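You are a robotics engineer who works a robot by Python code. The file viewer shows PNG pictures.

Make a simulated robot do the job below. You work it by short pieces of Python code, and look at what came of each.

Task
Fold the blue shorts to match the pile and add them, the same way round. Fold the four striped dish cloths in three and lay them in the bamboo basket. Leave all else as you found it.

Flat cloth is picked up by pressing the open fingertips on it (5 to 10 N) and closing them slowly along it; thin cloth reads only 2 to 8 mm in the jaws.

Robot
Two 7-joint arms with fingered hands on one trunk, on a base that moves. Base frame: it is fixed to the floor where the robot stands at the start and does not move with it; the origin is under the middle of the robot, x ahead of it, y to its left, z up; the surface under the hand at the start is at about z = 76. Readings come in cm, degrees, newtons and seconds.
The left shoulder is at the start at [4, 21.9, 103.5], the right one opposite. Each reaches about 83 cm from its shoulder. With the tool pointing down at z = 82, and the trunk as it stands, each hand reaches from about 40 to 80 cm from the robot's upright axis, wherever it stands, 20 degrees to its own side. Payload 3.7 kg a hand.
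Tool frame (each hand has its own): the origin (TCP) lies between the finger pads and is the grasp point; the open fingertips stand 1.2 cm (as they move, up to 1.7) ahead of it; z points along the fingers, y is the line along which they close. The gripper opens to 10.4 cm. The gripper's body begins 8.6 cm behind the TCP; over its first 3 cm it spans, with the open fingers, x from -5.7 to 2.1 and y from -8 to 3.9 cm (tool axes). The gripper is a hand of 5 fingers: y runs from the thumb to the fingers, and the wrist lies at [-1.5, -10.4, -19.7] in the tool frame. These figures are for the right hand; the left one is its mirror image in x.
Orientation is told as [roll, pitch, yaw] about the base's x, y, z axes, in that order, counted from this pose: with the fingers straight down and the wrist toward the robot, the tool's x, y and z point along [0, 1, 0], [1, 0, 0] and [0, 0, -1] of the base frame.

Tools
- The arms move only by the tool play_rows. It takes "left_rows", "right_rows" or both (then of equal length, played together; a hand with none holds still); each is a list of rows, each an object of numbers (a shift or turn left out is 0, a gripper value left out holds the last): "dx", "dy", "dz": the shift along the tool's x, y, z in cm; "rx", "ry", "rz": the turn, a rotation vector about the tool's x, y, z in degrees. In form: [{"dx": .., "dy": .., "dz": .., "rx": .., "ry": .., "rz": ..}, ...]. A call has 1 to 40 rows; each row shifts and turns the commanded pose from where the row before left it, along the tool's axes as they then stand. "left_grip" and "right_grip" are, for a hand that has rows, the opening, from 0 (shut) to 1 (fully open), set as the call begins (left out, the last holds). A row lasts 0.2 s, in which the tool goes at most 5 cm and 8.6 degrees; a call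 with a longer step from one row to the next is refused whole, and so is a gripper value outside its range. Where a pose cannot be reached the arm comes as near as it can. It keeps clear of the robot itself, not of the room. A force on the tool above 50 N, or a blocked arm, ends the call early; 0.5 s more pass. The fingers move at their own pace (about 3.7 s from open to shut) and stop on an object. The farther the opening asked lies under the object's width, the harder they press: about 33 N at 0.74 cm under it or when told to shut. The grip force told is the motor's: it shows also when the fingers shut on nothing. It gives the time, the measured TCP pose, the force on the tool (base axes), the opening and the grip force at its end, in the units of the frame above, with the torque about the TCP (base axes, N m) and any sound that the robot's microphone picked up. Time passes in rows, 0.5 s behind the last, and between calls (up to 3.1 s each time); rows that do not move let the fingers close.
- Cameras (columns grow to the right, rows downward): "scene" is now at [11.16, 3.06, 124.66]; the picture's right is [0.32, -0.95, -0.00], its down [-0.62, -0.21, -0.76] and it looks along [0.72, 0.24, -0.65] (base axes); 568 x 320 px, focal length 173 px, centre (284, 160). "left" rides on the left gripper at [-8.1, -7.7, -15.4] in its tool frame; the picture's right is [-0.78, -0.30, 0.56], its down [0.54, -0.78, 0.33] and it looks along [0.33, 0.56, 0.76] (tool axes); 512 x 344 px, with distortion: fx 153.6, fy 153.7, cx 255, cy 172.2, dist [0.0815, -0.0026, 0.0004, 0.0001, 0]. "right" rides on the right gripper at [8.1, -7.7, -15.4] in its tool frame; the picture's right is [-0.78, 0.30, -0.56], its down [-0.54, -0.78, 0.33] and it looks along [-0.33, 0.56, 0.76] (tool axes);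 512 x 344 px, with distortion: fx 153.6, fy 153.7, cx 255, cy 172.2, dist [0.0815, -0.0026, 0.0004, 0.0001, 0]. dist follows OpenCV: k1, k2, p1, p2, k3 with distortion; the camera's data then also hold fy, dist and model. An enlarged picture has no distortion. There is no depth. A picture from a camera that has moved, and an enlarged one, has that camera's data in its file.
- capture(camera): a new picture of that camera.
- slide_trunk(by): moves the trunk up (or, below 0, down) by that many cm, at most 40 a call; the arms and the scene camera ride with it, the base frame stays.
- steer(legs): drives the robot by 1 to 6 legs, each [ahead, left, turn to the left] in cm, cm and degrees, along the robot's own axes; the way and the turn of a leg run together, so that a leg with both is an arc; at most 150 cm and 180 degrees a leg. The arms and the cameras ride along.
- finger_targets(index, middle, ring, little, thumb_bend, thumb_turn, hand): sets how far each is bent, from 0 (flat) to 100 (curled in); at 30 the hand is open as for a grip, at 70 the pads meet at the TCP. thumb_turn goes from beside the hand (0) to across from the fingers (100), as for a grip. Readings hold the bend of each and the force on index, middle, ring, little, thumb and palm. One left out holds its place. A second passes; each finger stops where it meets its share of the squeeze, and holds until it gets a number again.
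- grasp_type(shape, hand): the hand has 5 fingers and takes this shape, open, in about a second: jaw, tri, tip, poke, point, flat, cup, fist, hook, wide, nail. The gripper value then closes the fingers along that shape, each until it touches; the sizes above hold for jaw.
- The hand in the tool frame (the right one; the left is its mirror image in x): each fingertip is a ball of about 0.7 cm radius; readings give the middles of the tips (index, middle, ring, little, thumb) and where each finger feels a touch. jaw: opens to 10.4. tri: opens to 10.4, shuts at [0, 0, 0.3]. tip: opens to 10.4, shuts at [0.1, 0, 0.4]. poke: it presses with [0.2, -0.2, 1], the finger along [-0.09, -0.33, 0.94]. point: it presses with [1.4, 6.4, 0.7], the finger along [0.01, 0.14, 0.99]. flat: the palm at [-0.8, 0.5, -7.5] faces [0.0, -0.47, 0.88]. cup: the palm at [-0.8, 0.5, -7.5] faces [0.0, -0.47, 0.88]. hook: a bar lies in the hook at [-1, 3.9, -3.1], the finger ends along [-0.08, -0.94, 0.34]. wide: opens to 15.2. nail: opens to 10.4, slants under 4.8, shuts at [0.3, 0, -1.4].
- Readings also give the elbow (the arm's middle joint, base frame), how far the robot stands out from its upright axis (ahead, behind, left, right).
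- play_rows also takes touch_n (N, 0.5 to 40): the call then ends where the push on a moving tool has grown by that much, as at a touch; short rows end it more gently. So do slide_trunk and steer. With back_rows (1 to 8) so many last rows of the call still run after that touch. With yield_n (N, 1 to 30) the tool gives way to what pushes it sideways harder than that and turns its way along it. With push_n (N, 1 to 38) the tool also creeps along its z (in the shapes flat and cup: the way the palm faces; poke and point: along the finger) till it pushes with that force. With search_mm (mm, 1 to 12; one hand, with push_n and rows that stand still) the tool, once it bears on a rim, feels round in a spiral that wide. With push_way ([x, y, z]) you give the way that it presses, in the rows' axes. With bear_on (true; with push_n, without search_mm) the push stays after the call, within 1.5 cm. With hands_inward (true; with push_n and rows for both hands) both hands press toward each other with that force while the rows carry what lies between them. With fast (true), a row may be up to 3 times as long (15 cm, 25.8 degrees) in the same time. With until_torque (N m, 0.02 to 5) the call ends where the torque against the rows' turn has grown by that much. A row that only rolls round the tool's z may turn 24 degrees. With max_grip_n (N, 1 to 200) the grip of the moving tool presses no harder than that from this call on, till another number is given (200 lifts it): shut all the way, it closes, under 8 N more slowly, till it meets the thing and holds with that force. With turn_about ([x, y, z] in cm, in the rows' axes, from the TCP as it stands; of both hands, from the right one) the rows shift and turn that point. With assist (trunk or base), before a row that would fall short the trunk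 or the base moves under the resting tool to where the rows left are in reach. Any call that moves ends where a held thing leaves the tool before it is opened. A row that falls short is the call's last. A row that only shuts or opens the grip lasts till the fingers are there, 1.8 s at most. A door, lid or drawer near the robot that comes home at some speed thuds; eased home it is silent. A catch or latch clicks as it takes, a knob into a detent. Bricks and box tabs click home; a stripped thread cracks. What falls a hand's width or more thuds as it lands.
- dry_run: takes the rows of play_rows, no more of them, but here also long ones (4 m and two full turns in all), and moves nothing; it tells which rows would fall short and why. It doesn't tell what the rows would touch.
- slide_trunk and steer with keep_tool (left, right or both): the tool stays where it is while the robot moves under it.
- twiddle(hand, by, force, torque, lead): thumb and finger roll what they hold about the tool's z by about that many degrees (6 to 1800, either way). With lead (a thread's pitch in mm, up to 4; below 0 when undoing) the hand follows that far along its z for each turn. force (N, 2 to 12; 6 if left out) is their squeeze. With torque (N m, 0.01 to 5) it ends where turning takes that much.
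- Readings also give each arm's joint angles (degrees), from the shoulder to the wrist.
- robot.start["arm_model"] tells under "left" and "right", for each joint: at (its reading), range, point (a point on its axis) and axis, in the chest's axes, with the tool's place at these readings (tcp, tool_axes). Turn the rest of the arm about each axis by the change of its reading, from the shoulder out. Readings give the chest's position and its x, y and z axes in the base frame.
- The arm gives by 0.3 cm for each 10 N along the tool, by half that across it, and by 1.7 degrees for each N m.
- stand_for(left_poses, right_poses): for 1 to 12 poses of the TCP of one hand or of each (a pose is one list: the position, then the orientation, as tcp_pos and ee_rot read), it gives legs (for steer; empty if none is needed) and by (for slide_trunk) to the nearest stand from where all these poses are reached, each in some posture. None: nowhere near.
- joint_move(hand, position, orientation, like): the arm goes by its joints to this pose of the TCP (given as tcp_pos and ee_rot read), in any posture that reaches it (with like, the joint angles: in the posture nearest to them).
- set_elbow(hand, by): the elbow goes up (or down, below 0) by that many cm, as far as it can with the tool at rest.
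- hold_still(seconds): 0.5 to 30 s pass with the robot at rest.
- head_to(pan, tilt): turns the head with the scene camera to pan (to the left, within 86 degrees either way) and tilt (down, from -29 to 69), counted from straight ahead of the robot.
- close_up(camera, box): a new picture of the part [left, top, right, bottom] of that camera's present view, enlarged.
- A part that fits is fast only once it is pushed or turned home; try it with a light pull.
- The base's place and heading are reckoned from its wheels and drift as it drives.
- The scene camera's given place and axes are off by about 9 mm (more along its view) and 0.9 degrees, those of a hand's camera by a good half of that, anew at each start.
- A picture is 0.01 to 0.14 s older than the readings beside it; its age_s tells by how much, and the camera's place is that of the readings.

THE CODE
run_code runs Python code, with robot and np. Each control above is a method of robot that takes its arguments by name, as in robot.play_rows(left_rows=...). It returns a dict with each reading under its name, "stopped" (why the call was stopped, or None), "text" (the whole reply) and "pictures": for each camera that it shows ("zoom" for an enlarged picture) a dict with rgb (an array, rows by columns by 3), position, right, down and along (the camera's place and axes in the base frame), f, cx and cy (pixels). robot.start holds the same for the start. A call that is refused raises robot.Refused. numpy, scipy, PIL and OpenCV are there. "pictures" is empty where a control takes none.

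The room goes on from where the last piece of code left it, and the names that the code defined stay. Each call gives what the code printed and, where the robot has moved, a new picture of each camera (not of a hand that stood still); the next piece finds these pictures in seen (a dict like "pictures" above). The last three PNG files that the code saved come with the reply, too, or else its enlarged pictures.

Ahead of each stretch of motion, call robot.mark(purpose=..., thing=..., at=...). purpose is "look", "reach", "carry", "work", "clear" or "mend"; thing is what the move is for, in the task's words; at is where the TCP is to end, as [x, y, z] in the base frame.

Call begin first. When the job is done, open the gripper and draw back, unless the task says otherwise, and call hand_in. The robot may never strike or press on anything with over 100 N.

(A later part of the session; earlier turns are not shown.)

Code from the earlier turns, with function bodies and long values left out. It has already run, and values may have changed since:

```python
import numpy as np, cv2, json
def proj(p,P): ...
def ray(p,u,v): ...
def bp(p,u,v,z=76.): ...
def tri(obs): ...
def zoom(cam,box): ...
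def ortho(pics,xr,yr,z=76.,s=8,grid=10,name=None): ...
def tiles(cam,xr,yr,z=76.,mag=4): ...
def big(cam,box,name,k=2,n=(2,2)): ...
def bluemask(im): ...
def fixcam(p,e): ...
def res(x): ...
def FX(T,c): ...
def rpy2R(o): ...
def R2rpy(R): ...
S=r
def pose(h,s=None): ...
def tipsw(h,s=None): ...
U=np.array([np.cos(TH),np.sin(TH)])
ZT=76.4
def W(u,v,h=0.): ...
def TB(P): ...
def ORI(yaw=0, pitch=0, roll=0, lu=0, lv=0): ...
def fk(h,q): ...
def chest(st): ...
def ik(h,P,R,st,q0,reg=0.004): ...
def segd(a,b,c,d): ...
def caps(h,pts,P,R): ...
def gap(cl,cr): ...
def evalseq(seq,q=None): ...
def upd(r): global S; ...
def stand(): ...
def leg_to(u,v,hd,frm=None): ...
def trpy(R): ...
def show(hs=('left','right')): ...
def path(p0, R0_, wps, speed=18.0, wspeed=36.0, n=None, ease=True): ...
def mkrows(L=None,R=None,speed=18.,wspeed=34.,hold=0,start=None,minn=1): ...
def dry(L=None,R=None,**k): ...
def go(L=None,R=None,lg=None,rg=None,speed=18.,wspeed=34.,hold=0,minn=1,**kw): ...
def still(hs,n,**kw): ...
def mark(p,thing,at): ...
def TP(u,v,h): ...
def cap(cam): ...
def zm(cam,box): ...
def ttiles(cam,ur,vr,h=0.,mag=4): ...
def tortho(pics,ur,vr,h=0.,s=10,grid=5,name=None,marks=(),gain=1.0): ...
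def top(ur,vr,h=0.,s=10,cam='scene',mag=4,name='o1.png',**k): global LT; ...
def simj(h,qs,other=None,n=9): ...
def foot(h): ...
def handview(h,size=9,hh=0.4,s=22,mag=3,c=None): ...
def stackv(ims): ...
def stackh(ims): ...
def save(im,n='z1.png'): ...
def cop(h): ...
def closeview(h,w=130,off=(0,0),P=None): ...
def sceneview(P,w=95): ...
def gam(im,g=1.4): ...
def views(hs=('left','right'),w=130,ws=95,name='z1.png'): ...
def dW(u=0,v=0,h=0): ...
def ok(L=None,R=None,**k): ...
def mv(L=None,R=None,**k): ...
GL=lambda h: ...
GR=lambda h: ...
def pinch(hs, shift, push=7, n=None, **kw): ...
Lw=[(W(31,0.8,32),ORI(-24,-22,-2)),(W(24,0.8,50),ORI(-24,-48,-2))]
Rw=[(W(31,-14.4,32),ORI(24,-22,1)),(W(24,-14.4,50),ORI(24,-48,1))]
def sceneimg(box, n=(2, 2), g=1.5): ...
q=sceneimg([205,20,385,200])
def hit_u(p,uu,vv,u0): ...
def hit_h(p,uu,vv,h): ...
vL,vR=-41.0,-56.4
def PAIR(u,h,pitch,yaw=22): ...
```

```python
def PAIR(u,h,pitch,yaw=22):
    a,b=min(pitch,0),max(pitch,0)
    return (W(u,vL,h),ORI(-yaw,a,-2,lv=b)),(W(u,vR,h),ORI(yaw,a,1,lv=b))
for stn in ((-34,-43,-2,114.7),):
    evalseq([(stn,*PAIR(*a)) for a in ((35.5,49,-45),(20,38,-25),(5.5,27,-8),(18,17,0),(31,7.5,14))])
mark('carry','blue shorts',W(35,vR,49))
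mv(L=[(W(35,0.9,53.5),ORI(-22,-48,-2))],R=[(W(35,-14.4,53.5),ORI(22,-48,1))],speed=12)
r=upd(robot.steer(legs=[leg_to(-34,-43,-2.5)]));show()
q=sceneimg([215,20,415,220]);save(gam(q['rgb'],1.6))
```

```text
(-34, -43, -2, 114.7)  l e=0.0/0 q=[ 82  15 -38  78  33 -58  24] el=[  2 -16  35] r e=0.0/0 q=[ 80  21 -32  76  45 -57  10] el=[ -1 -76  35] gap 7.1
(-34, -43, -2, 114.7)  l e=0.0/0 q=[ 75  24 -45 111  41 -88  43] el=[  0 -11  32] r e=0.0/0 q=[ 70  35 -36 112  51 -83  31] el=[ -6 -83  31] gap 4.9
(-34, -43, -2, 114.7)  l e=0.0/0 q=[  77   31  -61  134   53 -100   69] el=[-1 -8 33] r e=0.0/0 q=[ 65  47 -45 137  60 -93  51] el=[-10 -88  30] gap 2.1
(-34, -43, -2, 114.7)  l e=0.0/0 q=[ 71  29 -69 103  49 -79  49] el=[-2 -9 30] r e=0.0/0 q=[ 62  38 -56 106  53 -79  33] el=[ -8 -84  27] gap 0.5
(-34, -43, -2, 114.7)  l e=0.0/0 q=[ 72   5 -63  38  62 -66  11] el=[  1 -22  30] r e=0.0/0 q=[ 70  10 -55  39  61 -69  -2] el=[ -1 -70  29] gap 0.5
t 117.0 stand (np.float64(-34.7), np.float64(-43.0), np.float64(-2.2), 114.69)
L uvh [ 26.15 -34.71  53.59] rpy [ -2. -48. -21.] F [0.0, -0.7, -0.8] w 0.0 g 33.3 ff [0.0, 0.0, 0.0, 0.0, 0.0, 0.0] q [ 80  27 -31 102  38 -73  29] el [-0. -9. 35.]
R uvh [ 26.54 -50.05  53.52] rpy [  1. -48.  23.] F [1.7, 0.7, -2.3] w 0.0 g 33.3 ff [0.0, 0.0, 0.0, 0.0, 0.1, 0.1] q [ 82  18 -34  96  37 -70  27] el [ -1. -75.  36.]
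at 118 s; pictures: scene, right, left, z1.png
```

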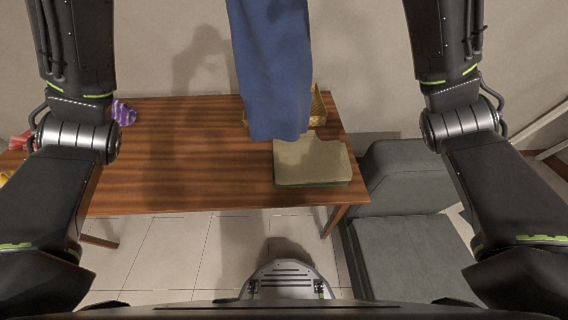

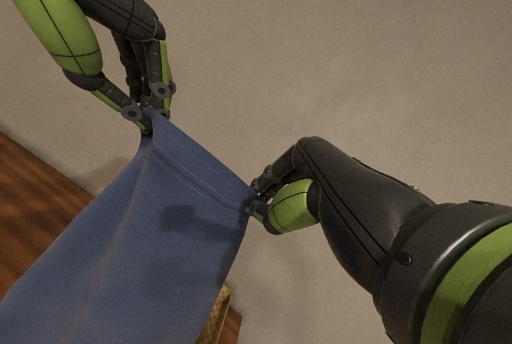

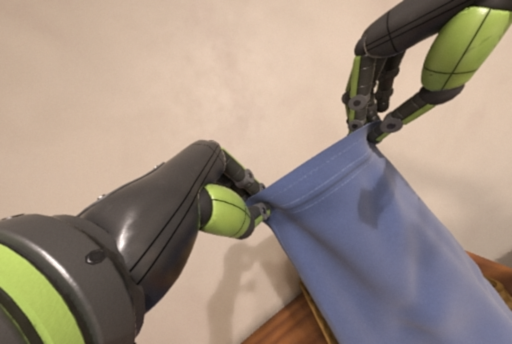

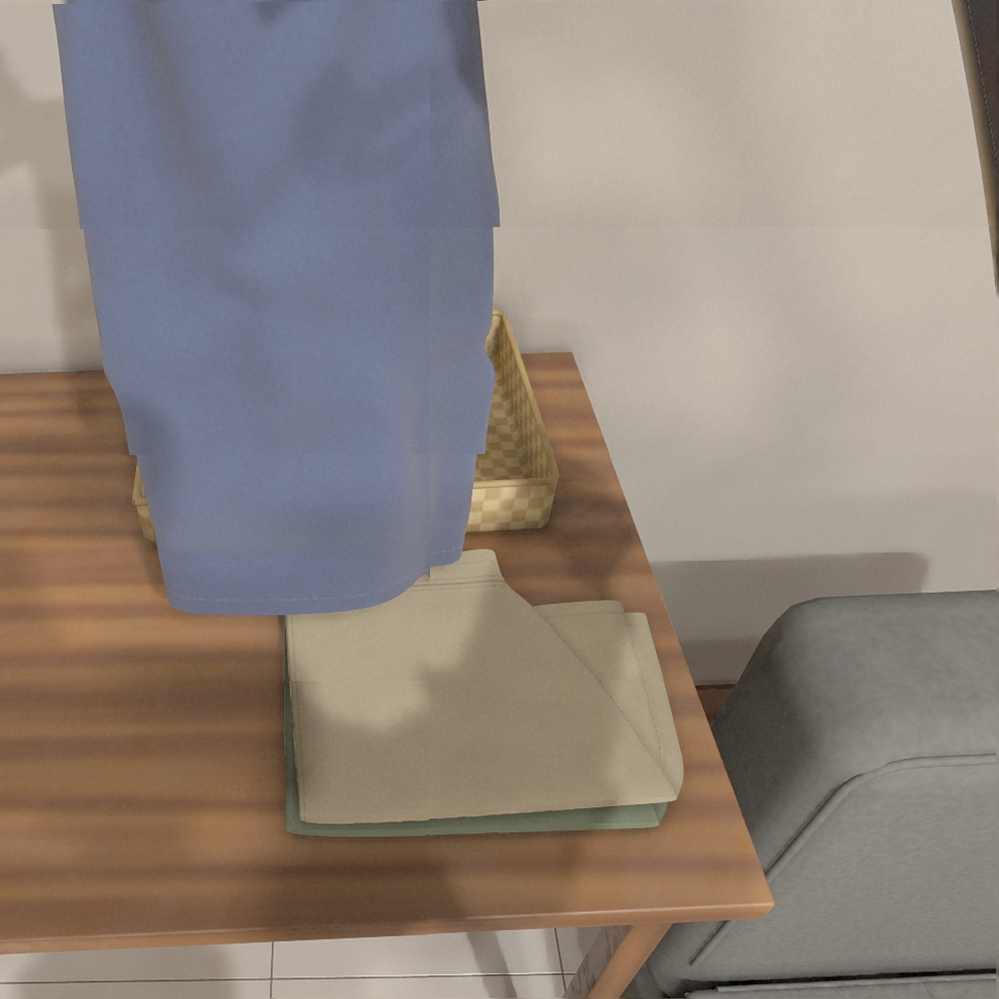

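```python
for nm,px in (('near-left',(303,822)),('near-right',(676,798)),('waist-right',(494,550)),('hem',(622,602)),('green nl',(288,832))): print(nm,hit_h(q,*px,3.5))
print('table corner',hit_h(q,773,905,0),'edge',hit_h(q,0,943,0),'basket',hit_h(q,548,525,0))
q=sceneimg([225,20,365,160]);save(gam(q['rgb'],1.6))
```

```text
near-left [  6.79 -41.81   3.5 ]
near-right [  7.27 -68.35   3.5 ]
waist-right [ 33.38 -59.32   3.5 ]
hem [ 26.4  -69.12   3.5 ]
green nl [  6.06 -40.75   3.5 ]
table corner [  0.4  -74.26   0.  ] edge [  0.47 -20.72   0.  ] basket [ 40.25 -66.08   0.  ]
at 122 s; pictures: z1.png
```

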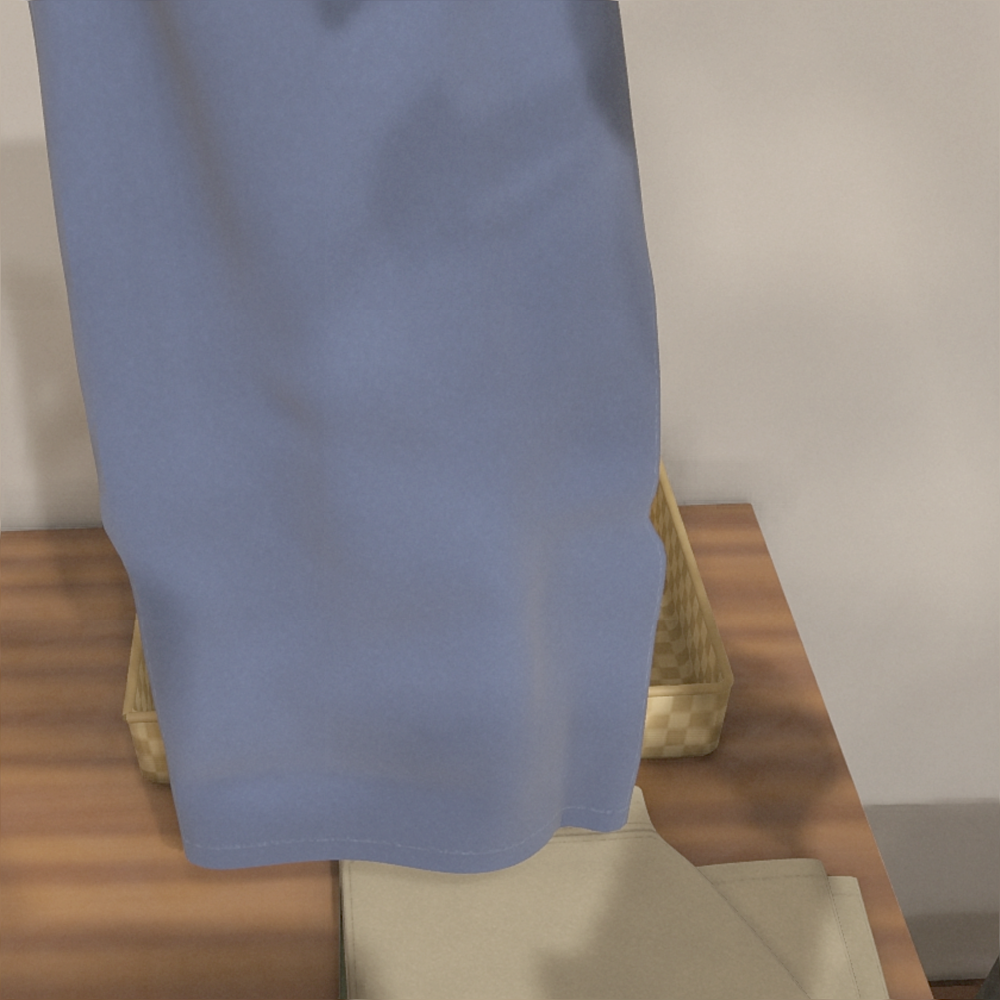

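```python
for px in ((190,862),(470,872),(565,828),(625,828),(104,528),(650,520)):
    print(px,[hit_u(q,*px,26.3+du)-np.array([26.3,0,53.55]) for du in (-1,1,3)])
vL,vR=-42.3,-57.7
def sh(P,dv): return [(P[0][0]+dW(v=dv),P[0][1]),(P[1][0]+dW(v=dv),P[1][1])]
seq=[sh(PAIR(33,53.3,-48),-1.5),sh(PAIR(35,50.5,-46),-2),sh(PAIR(29,47.5,-40),-1.8),sh(PAIR(17,38,-24),-0.8),PAIR(6,28,-8)]
print(ok([s[0] for s in seq],[s[1] for s in seq],speed=10))
```

```text
(190, 862) [array([ -1.  , -32.51, -46.78]), array([  1.  , -32.05, -48.85]), array([  3.  , -31.59, -50.93])]
(470, 872) [array([ -1.  , -48.24, -48.56]), array([  1.  , -48.43, -50.71]), array([  3.  , -48.61, -52.85])]
(565, 828) [array([ -1.  , -53.44, -45.33]), array([  1.  , -53.84, -47.35]), array([  3.  , -54.24, -49.36])]
(625, 828) [array([ -1.  , -56.8 , -45.53]), array([  1.  , -57.34, -47.55]), array([  3.  , -57.88, -49.57])]
(104, 528) [array([ -1.  , -32.15, -26.22]), array([  1.  , -31.67, -27.44]), array([  3.  , -31.2 , -28.66])]
(650, 520) [array([ -1.  , -55.62, -26.78]), array([  1.  , -56.11, -28.03]), array([  3.  , -56.6 , -29.27])]
True
at 124 s; pictures: scene
```

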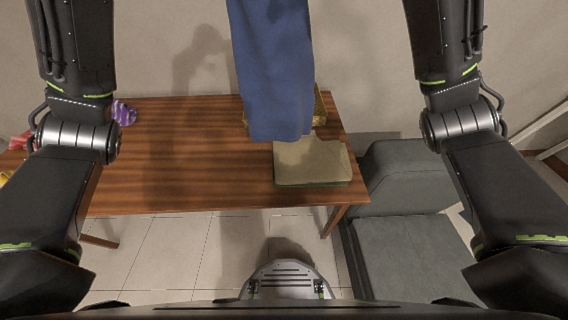

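```python
seq=[sh(PAIR(35,52.5,-48),-1.5),sh(PAIR(38,48.3,-46),-2),sh(PAIR(31,47.2,-42),-2),sh(PAIR(24,45.4,-36),-1.8),sh(PAIR(19,41,-30),-1.3)]
mark('work','blue shorts, lay the legs on the pile',seq[-1][1][0])
mv([s[0] for s in seq],[s[1] for s in seq],speed=8);show()
q=sceneimg([235,60,385,210]);save(gam(q['rgb'],1.6))
```

```text
t 131.2 stand (np.float64(-34.7), np.float64(-43.0), np.float64(-2.3), 114.7)
L uvh [ 19.08 -43.35  40.92] rpy [ -2. -30. -22.] F [-0.2, -0.8, -0.4] w 0.0 g 33.1 ff [0.0, 0.0, 0.0, 0.0, 0.0, 0.1] q [ 74  17 -40 113  33 -93  41] el [  1. -14.  31.]
R uvh [ 19.07 -58.72  41.13] rpy [  1. -30.  22.] F [1.3, 1.2, -1.7] w 0.0 g 32.9 ff [0.0, 0.0, 0.1, 0.0, 0.0, 0.1] q [ 69  37 -30 115  52 -83  29] el [ -7. -84.  31.]
at 132 s; pictures: scene, right, left, z1.png
```

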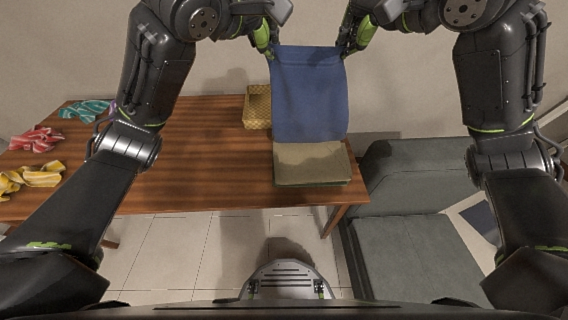

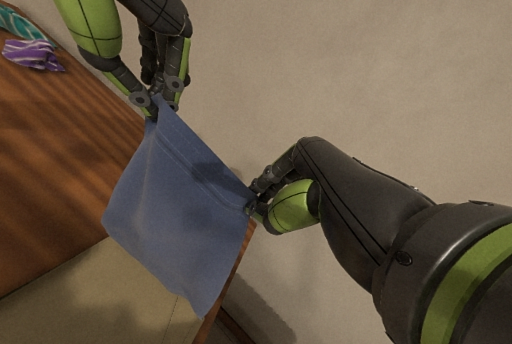

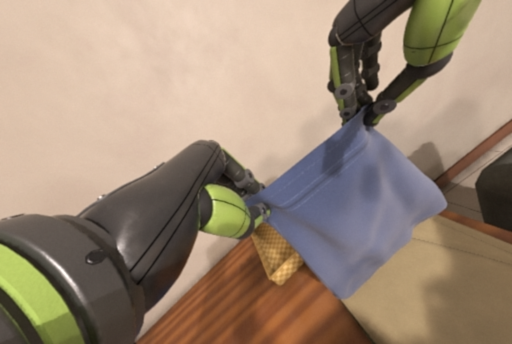

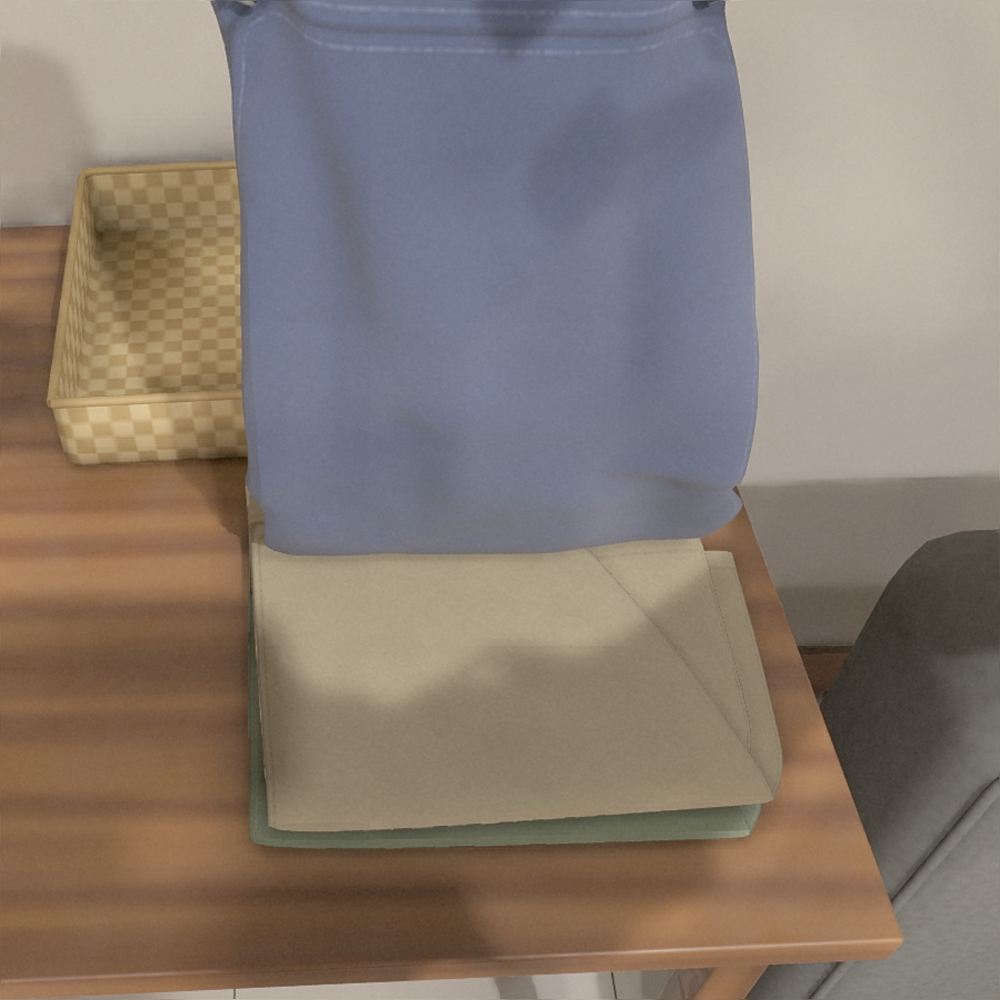

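```python
seq=[sh(PAIR(12.8,41,-28),-0.8),sh(PAIR(8,35,-18),-0.3),PAIR(4,27,-6)]
mark('work','blue shorts, lay the legs on the pile',seq[-1][1][0])
mv([s[0] for s in seq],[s[1] for s in seq],speed=8);show()
q=sceneimg([235,80,395,240]);save(gam(q['rgb'],1.6))
```

```text
t 135.9 stand (np.float64(-34.7), np.float64(-43.0), np.float64(-2.3), 114.49)
L uvh [  3.88 -42.37  27.05] rpy [ -2.  -6. -22.] F [0.4, -2.6, -0.7] w 0.0 g 32.9 ff [0.1, 0.0, 0.0, 0.1, 0.0, 0.0] q [  83   28  -66  134   57 -100   76] el [-0. -9. 36.]
R uvh [  3.88 -57.66  27.01] rpy [ 1. -6. 22.] F [-0.1, 2.8, -0.6] w 0.0 g 32.8 ff [0.0, 0.0, 0.0, 0.0, 0.0, 0.1] q [ 61  46 -37 140  63 -99  49] el [-11. -88.  28.]
at 136 s; pictures: scene, right, left, z1.png
```

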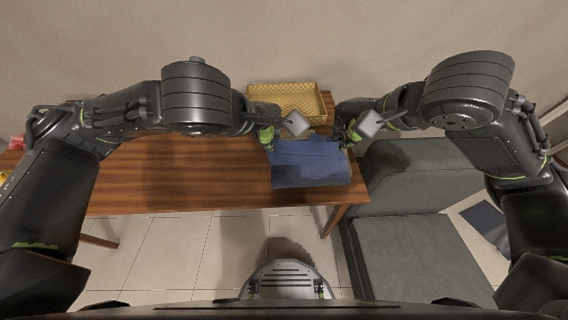

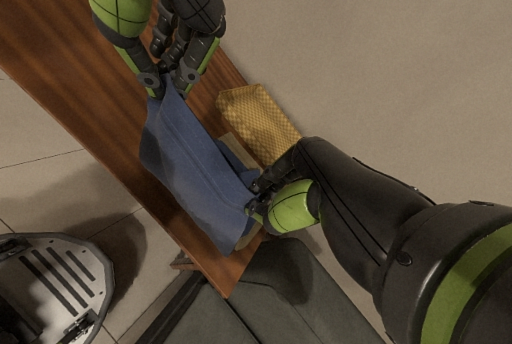

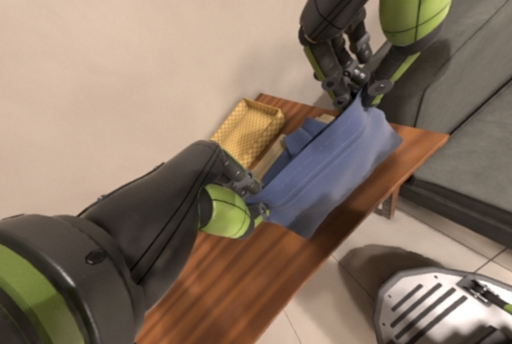

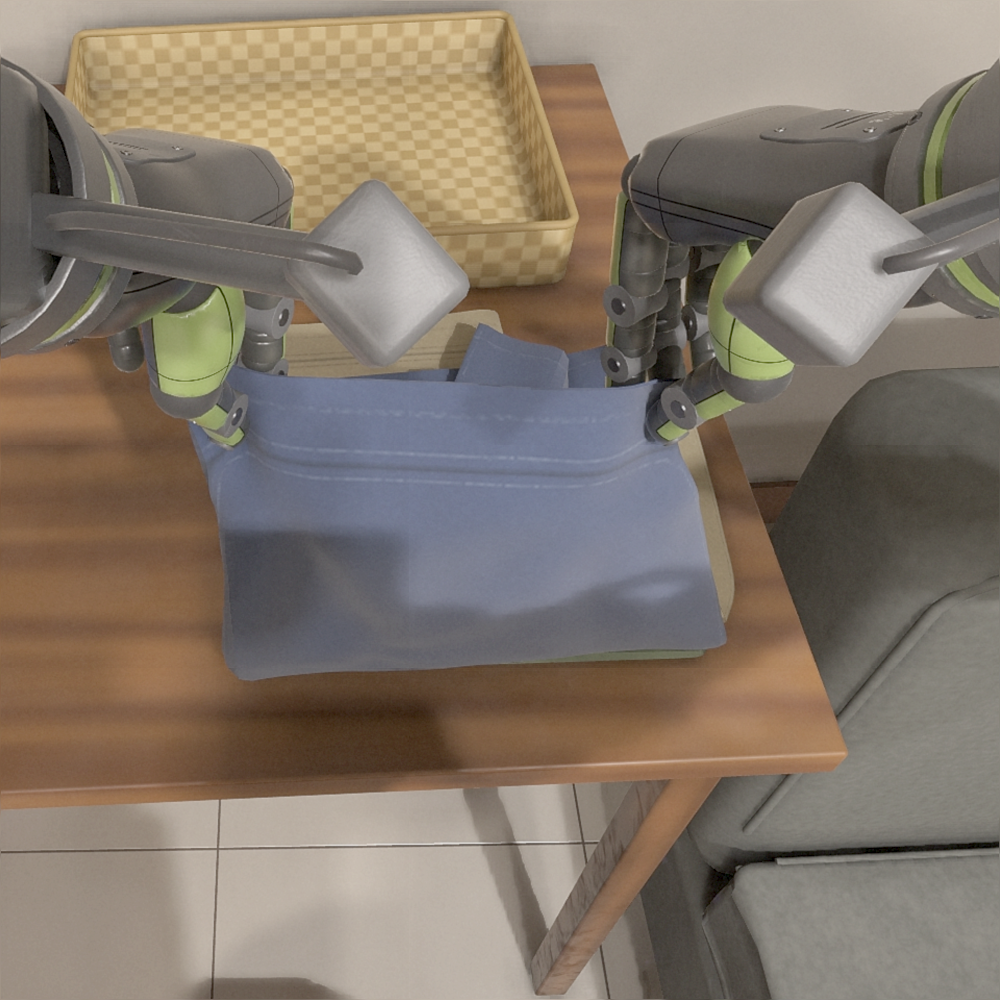

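```python
ims=[top((0,42),(-76,-34),h=4.5,s=14,gain=1.6,mag=m,cam=c,name=None) for c,m in (('left',4),('scene',6),('right',4))]
save(stackh(ims),'o1.png')
a=closeview('left',90,P=W(22,-58,4.5));b=closeview('right',90,P=W(22,-58,4.5))
save(gam(cv2.resize(stackh([a['rgb'],b['rgb']]),None,fx=1.5,fy=1.5,interpolation=cv2.INTER_CUBIC),1.6))
```

```text
at 136 s; pictures: o1.png, z1.png
```

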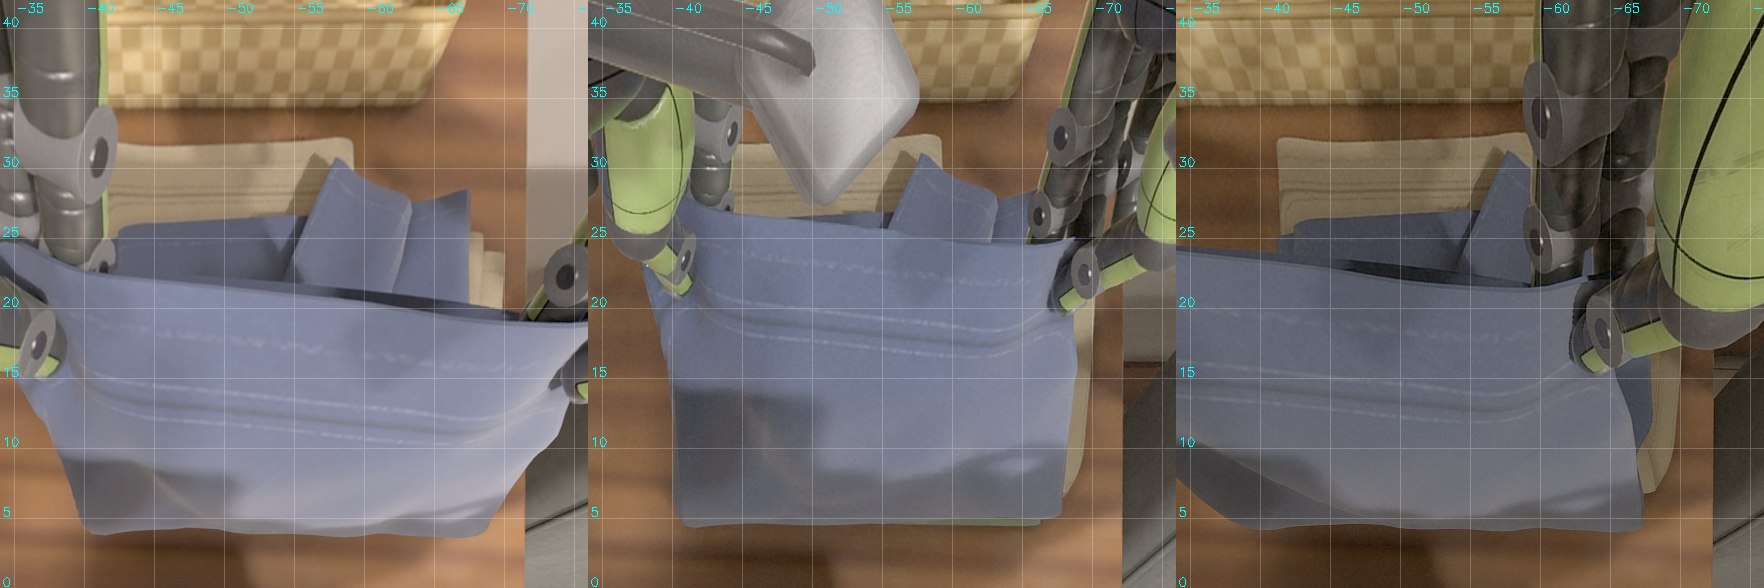

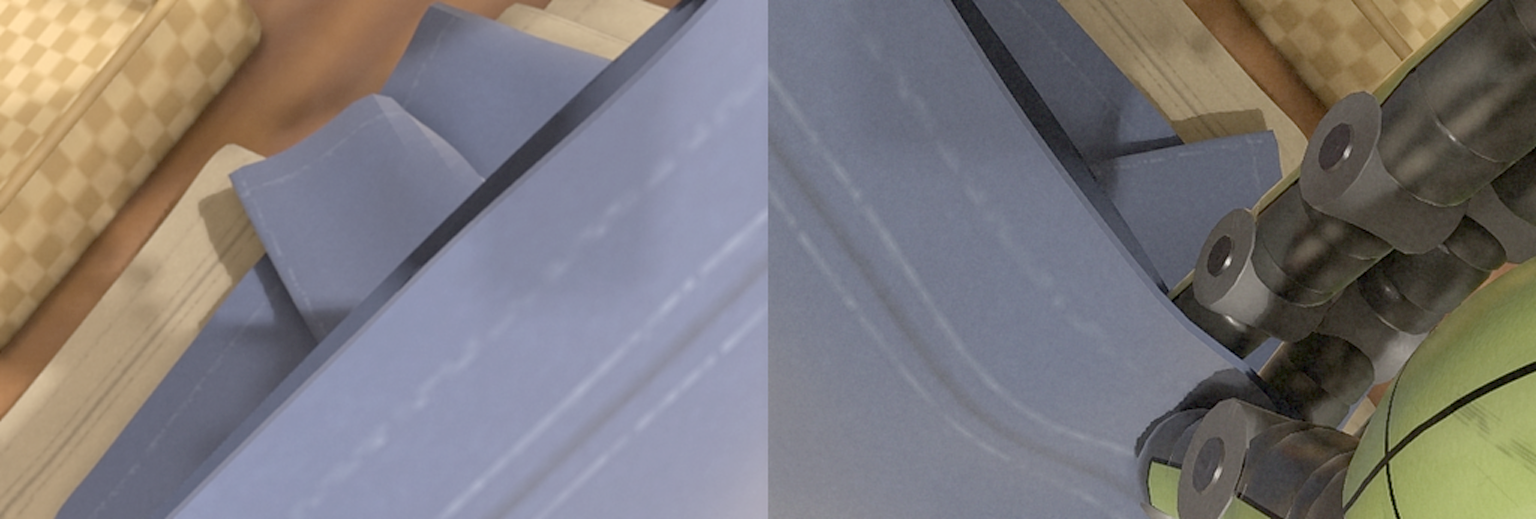

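```python
pr=pose('right')[0];pl=pose('left')[0]
a=closeview('left',86,P=pr+dW(v=2));b=closeview('right',86,P=pl+dW(v=-2));c=closeview('right',86,P=pr+dW(v=2));d=closeview('left',86,P=(pl+pr)/2)
save(gam(cv2.resize(stackv([stackh([a['rgb'],b['rgb']]),stackh([d['rgb'],c['rgb']])]),None,fx=1.3,fy=1.3,interpolation=cv2.INTER_CUBIC),1.7))
```

```text
at 136 s; pictures: z1.png
```

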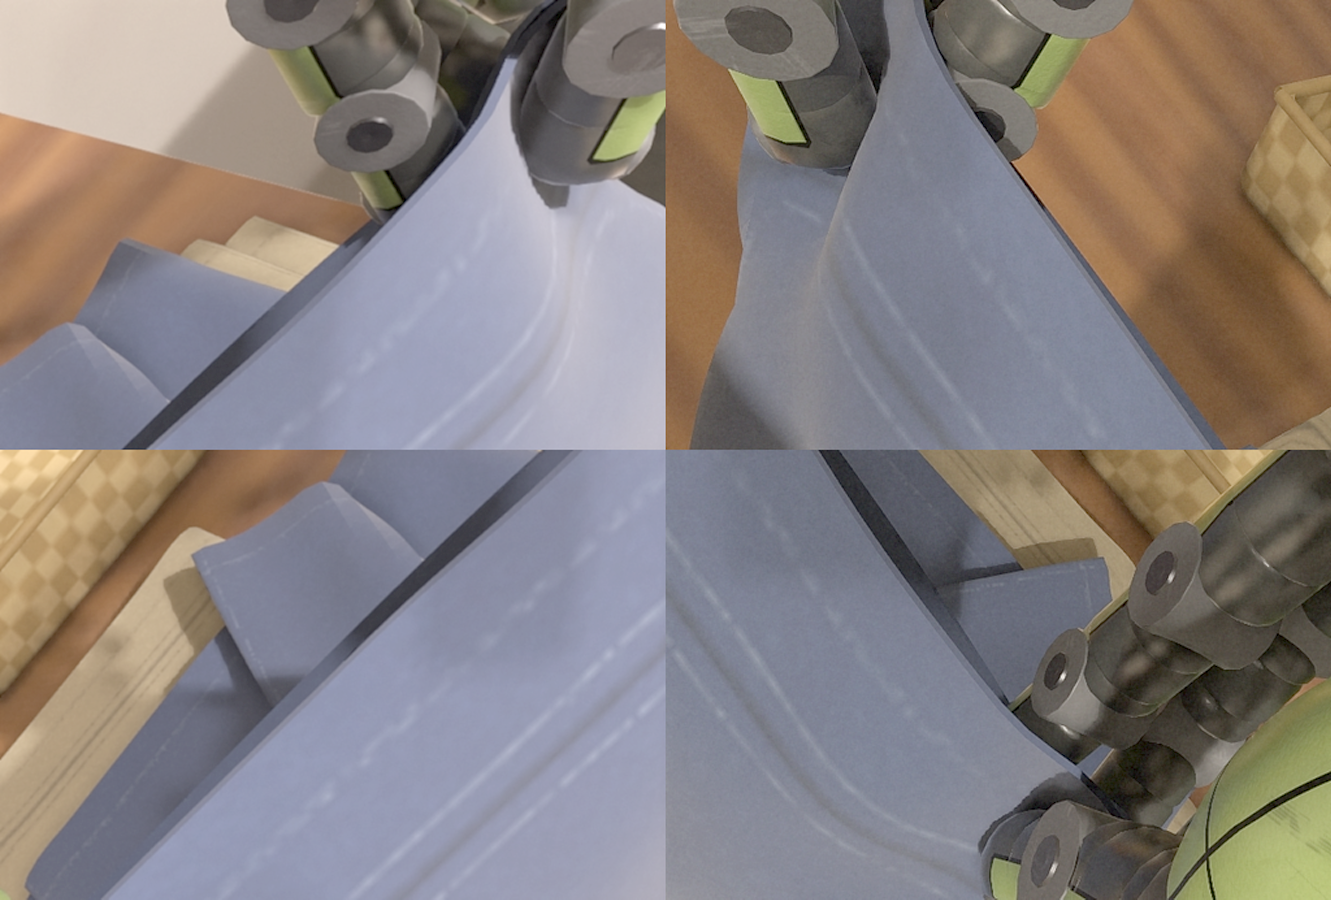

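```python
mark('mend','blue shorts, open the waist part to reach the turned-in leg',W(-12,vR,11))
r=upd(robot.steer(legs=[leg_to(-49,-44,-2.3)],keep_tool='both'));show()
seq=[PAIR(-5,19,4),PAIR(-12.5,11.5,14)]
evalseq([(stand(),*s) for s in seq])
mv([s[0] for s in seq],[s[1] for s in seq],speed=10);show()
top((-20,42),(-80,-30),h=4.5,s=15,gain=1.6,mag=6);
a=closeview('left',200,P=W(5,-55,4.5));b=closeview('right',200,P=W(5,-52,4.5))
save(gam(cv2.resize(stackh([a['rgb'],b['rgb']]),None,fx=1.5,fy=1.5,interpolation=cv2.INTER_CUBIC),1.6))
```

```text
t 140.1 stand (np.float64(-48.7), np.float64(-43.8), np.float64(-2.2), 114.9)
L uvh [  4.04 -42.42  27.07] rpy [ -2.  -6. -22.] F [0.1, -2.2, -0.8] w 0.0 g 33.2 ff [0.0, 0.0, 0.0, 0.0, 0.0, 0.0] q [ 82  30 -66 107  55 -83  52] el [-15.  -9.  35.]
R uvh [  4.04 -57.78  26.98] rpy [ 1. -6. 22.] F [-0.2, 2.3, -0.6] w 0.0 g 32.7 ff [0.0, 0.0, 0.0, 0.0, 0.0, 0.0] q [ 66  35 -44 109  55 -89  31] el [-21. -84.  29.]
(np.float64(-48.7), np.float64(-43.8), np.float64(-2.2), 114.9)  l e=0.0/0 q=[ 76  32 -73 119  55 -86  63] el=[-16  -8  32] r e=0.0/0 q=[ 58  42 -50 122  57 -90  40] el=[-25 -87  27] gap 0.5
(np.float64(-48.7), np.float64(-43.8), np.float64(-2.2), 114.9)  l e=0.0/0 q=[ 68  33 -79 125  54 -84  71] el=[-18  -7  29] r e=0.0/0 q=[ 50  47 -56 129  57 -86  47] el=[-29 -89  25] gap 0.5
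t 143.2 stand (np.float64(-48.7), np.float64(-43.8), np.float64(-2.2), 114.87)
L uvh [-12.51 -42.33  11.51] rpy [ -7.  13. -23.] F [0.6, -3.0, -0.2] w 0.0 g 32.8 ff [0.1, 0.0, 0.1, 0.0, 0.0, 0.0] q [ 64  33 -75 127  52 -88  70] el [-18.  -8.  27.]
R uvh [-12.55 -57.64  11.5 ] rpy [ 6. 13. 22.] F [-0.3, 3.5, -0.6] w 0.0 g 33.4 ff [0.0, 0.0, 0.0, 0.1, 0.0, 0.0] q [ 44  44 -49 131  54 -92  45] el [-29. -88.  22.]
at 143 s; pictures: scene, right, left, o1.png, z1.png
```

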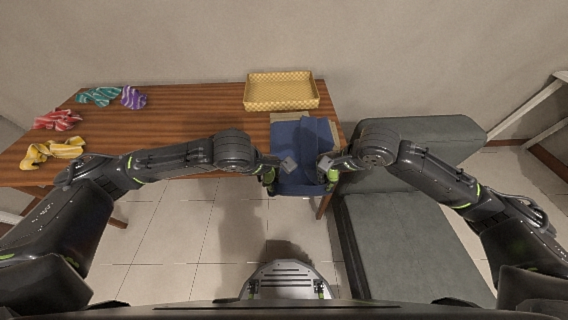

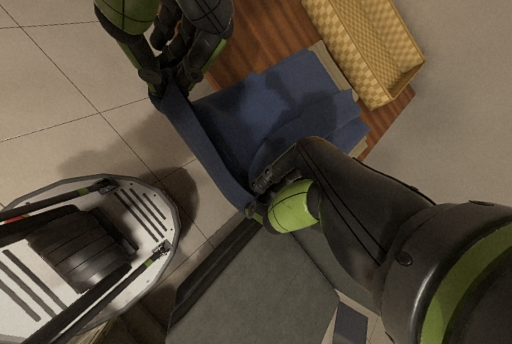

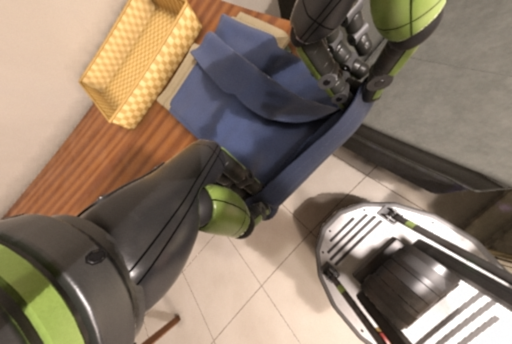

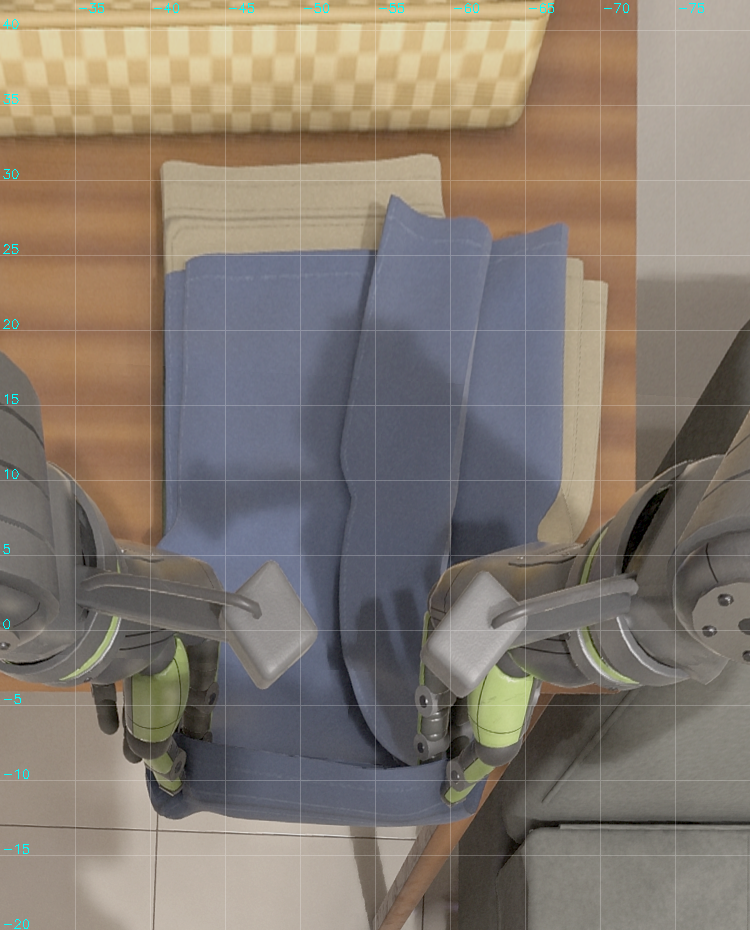

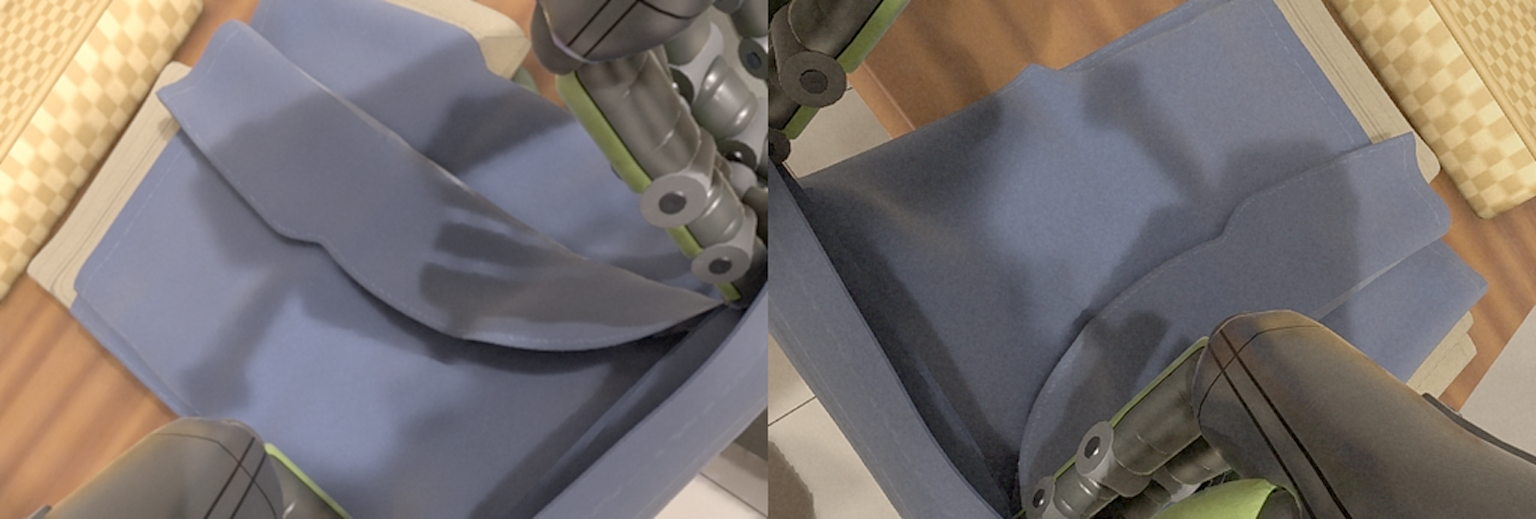

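```python
sc=LT[0]
def fromortho(p,u,v,h): return (p,*proj(p,TP(u,v,h)))
def o2t(px,py,ur,vr,s): return ur[1]-py/s,vr[1]-px/s
pts={'notch':((352,497),(322,242),(1222,238)),'flapcorner':((391,196),(158,92),(1410,132)),'innerhem':((187,260),(78,289),None),'outerhem':((567,224),None,(1485,287))}
for k,(o,la,rb) in pts.items():
    obs=[fromortho(sc,*o2t(*o,(-20,42),(-80,-30),15),4.5)]
    if la: obs.append((a,la[0]/1.5,la[1]/1.5))
    if rb: obs.append((b,rb[0]/1.5-512,rb[1]/1.5))
    X,e=tri(obs);print(k,TB(X),np.round(e,2))
print(S['right_bend'],S['right_fingertips'])
```

```text
notch [  8.2  -53.43   5.18] [0.09 0.19 0.13]
flapcorner [ 26.7  -55.75   6.15] [0.11 0.21 0.12]
innerhem [ 26.43 -42.46   3.04] [0.06 0.06]
outerhem [ 27.05 -67.63   4.52] [0.16 0.16]
[69.0, 71.0, 72.0, 72.0, 65.0, 100.0] [[0.65, 0.37, 0.41], [-1.16, 0.15, 0.55], [-2.64, 0.0, 0.05], [-4.34, 0.25, -1.23], [0.09, -1.38, 0.4]]
at 143 s; pictures: none, as the robot has not moved
```

```python
mark('mend','blue shorts, brush the turned-in leg edge open',W(10,-65,9))
r=upd(robot.finger_targets(hand='right',ring=30));print(S['right_bend'],S['right_fingertips'],S['right_grasp_force'],S['right_grip_width'])
ring=np.array(S['right_fingertips'][2])
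def BR(u,v,h,lv=36):
    P=PAIR(0,0,lv);d=W(u,v,h)-(P[1][0]+P[1][1]@ring);return (P[0][0]+d,P[0][1]),(P[1][0]+d,P[1][1])
seq=[BR(3,-53,10,26),BR(10.5,-50.3,7),BR(11,-50.3,5.3),BR(12,-57,5.3),BR(14,-66,5.4)]
for s_ in seq: print(TB(s_[0][0]),TB(s_[1][0]))
evalseq([(stand(),*s_) for s_ in seq])
print(ok([s[0] for s in seq],[s[1] for s in seq],speed=9))
views(w=150,ws=95)
```

```text
[69.0, 71.0, 34.0, 72.0, 65.0, 100.0] [[0.7, 0.36, 0.54], [-1.16, 0.15, 0.55], [-2.69, 5.34, 0.34], [-4.34, 0.25, -1.23], [0.09, -1.38, 0.4]] 0.0 0.42
[ -2.18 -37.11  12.96] [ -2.18 -52.51  12.96]
[  5.91 -34.41  10.81] [  5.91 -49.81  10.81]
[  6.41 -34.41   9.11] [  6.41 -49.81   9.11]
[  7.41 -41.11   9.11] [  7.41 -56.51   9.11]
[  9.41 -50.11   9.21] [  9.41 -65.51   9.21]
(np.float64(-48.7), np.float64(-43.8), np.float64(-2.2), 114.86)  l e=0.0/0 q=[ 69  33 -68  96  73 -85  42] el=[-18  -7  29] r e=0.0/0 q=[ 61  26 -56  93  66 -94  35] el=[-20 -79  26] gap 0.5
(np.float64(-48.7), np.float64(-43.8), np.float64(-2.2), 114.86)  l e=0.0/0 q=[ 73  22 -69  59  82 -87  19] el=[-15 -13  31] r e=0.0/0 q=[ 72   7 -60  48  70 -91  16] el=[-15 -69  29] gap 0.5
(np.float64(-48.7), np.float64(-43.8), np.float64(-2.2), 114.86)  l e=0.0/0 q=[ 73  21 -70  56  82 -85  17] el=[-15 -14  30] r e=0.0/0 q=[ 72   6 -62  44  72 -88  13] el=[-15 -69  29] gap 0.5
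(np.float64(-48.7), np.float64(-43.8), np.float64(-2.2), 114.86)  l e=0.0/0 q=[ 75  10 -72  45  82 -83  18] el=[-13 -20  31] r e=0.0/0 q=[ 72  13 -63  43  75 -88   7] el=[-16 -72  30] gap 0.5
(np.float64(-48.7), np.float64(-43.8), np.float64(-2.2), 114.86)  l e=0.9/1 q=[ 81 -15 -73   8  83 -78   6] el=[-15 -33  34] r e=0.0/0 q=[ 76  15 -63  27  77 -88 -10] el=[-16 -73  32] gap 0.5
DRY: left hand would fall short: row 23 (row 23: the arm is stretched; short by 0.6 cm and 0.0 degrees; the last pose is in reach with the trunk moved by -10.0 cm; with assist the robot looks for a place from which the rows are in reach)
False
at 145 s; pictures: scene, right, z1.png
```

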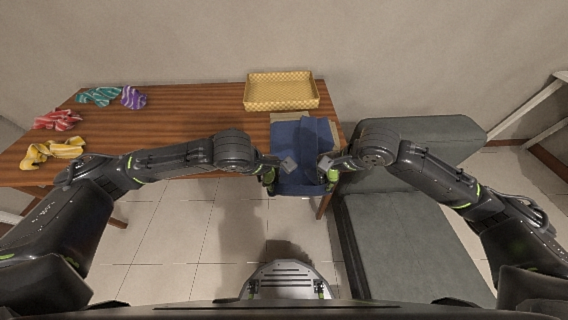

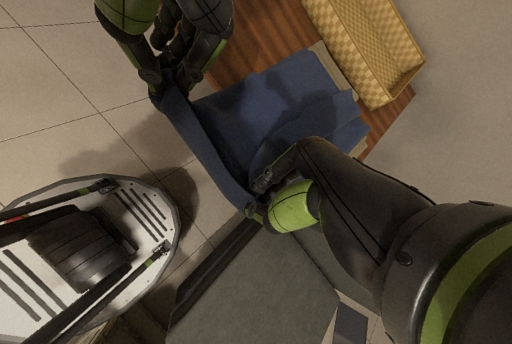

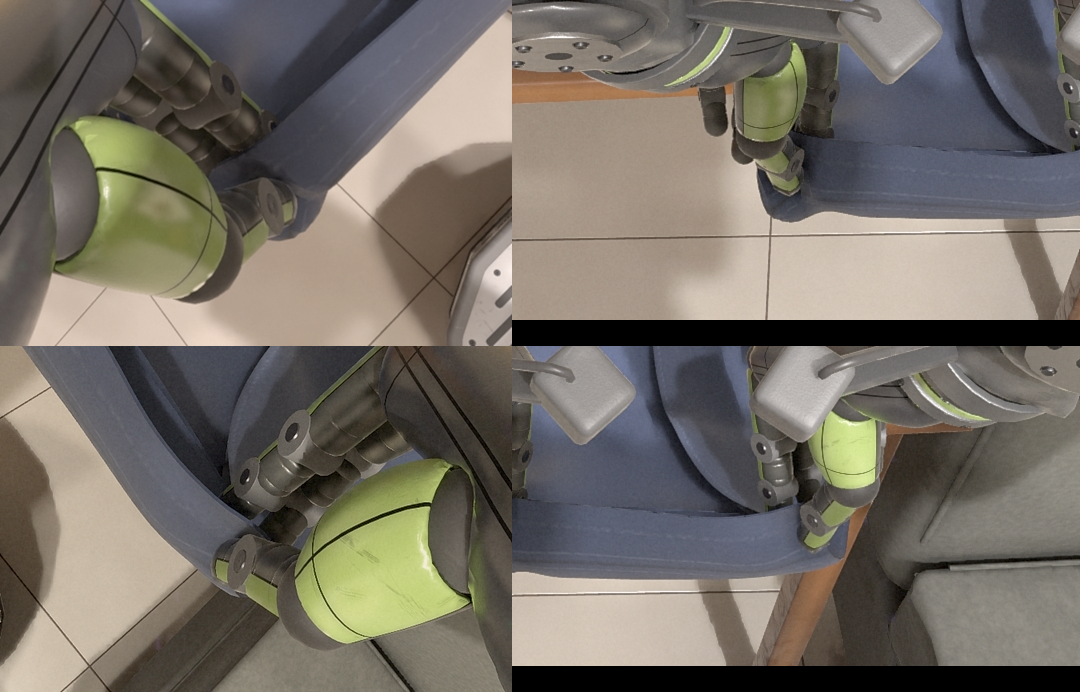

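```python
r=upd(robot.finger_targets(hand='right',index=76,middle=78,thumb_bend=72));print(S['right_bend'],S['right_fingertips'],S['right_grasp_force'],S['right_grip_width'],S['right_finger forces'])
r=upd(robot.steer(legs=[leg_to(-36,-43,-2.2)]));show()
ring=np.array(S['right_fingertips'][2])
seq=[BR(9,-50.8,8.5,30),BR(11,-50.3,5.3),BR(12,-57,5.3),BR(14,-66,5.4)]
mv([s[0] for s in seq],[s[1] for s in seq],speed=8);show()
top((-12,42),(-80,-30),h=4.5,s=15,gain=1.6,mag=6);
a=closeview('left',220,P=W(14,-60,4.5));b=closeview('right',220,P=W(14,-60,4.5))
save(gam(cv2.resize(stackh([a['rgb'],b['rgb']]),None,fx=1.5,fy=1.5,interpolation=cv2.INTER_CUBIC),1.6))
```

```text
[70.0, 72.0, 30.0, 72.0, 68.0, 100.0] [[0.56, 0.82, 0.35], [-1.15, 0.25, -0.13], [-2.78, 5.93, 0.05], [-4.34, 0.25, -1.23], [-0.05, -1.31, 0.43]] 0.1 0.73 [0.0, 0.0, 0.0, 0.0, 0.0, 0.0]
t 147.8 stand (np.float64(-35.9), np.float64(-43.4), np.float64(-1.9), 114.88)
L uvh [ -0.09 -41.3   11.46] rpy [ -7.  13. -22.] F [-0.3, -2.4, -0.5] w 0.0 g 32.7 ff [0.0, 0.0, 0.0, 0.0, 0.1, 0.0] q [ 64  33 -75 127  52 -88  70] el [-6. -7. 27.]
R uvh [  0.01 -56.65  11.51] rpy [ 6. 13. 23.] F [-1.2, 2.2, -0.4] w 0.45 g 0.1 ff [0.1, 0.0, 0.1, 0.0, 0.0, 0.0] q [ 44  44 -49 130  55 -92  45] el [-16. -87.  22.]
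t 152.0 stand (np.float64(-35.9), np.float64(-43.4), np.float64(-1.9), 114.87)
L uvh [  8.66 -50.34   9.43] rpy [-17.  33. -27.] F [0.3, -1.7, 0.4] w 0.0 g 33.5 ff [0.0, 0.0, 0.1, 0.0, 0.0, 0.0] q [ 69  10 -73  77  74 -84  48] el [ -1. -19.  28.]
R uvh [  8.66 -65.73   9.39] rpy [16. 33. 27.] F [-2.3, 3.6, -0.8] w 0.48 g 0.0 ff [0.0, 0.1, 0.0, 0.0, 0.1, 0.0] q [ 52  39 -46  89  73 -98  18] el [-12. -85.  24.]
at 152 s; pictures: scene, right, left, o1.png, z1.png
```

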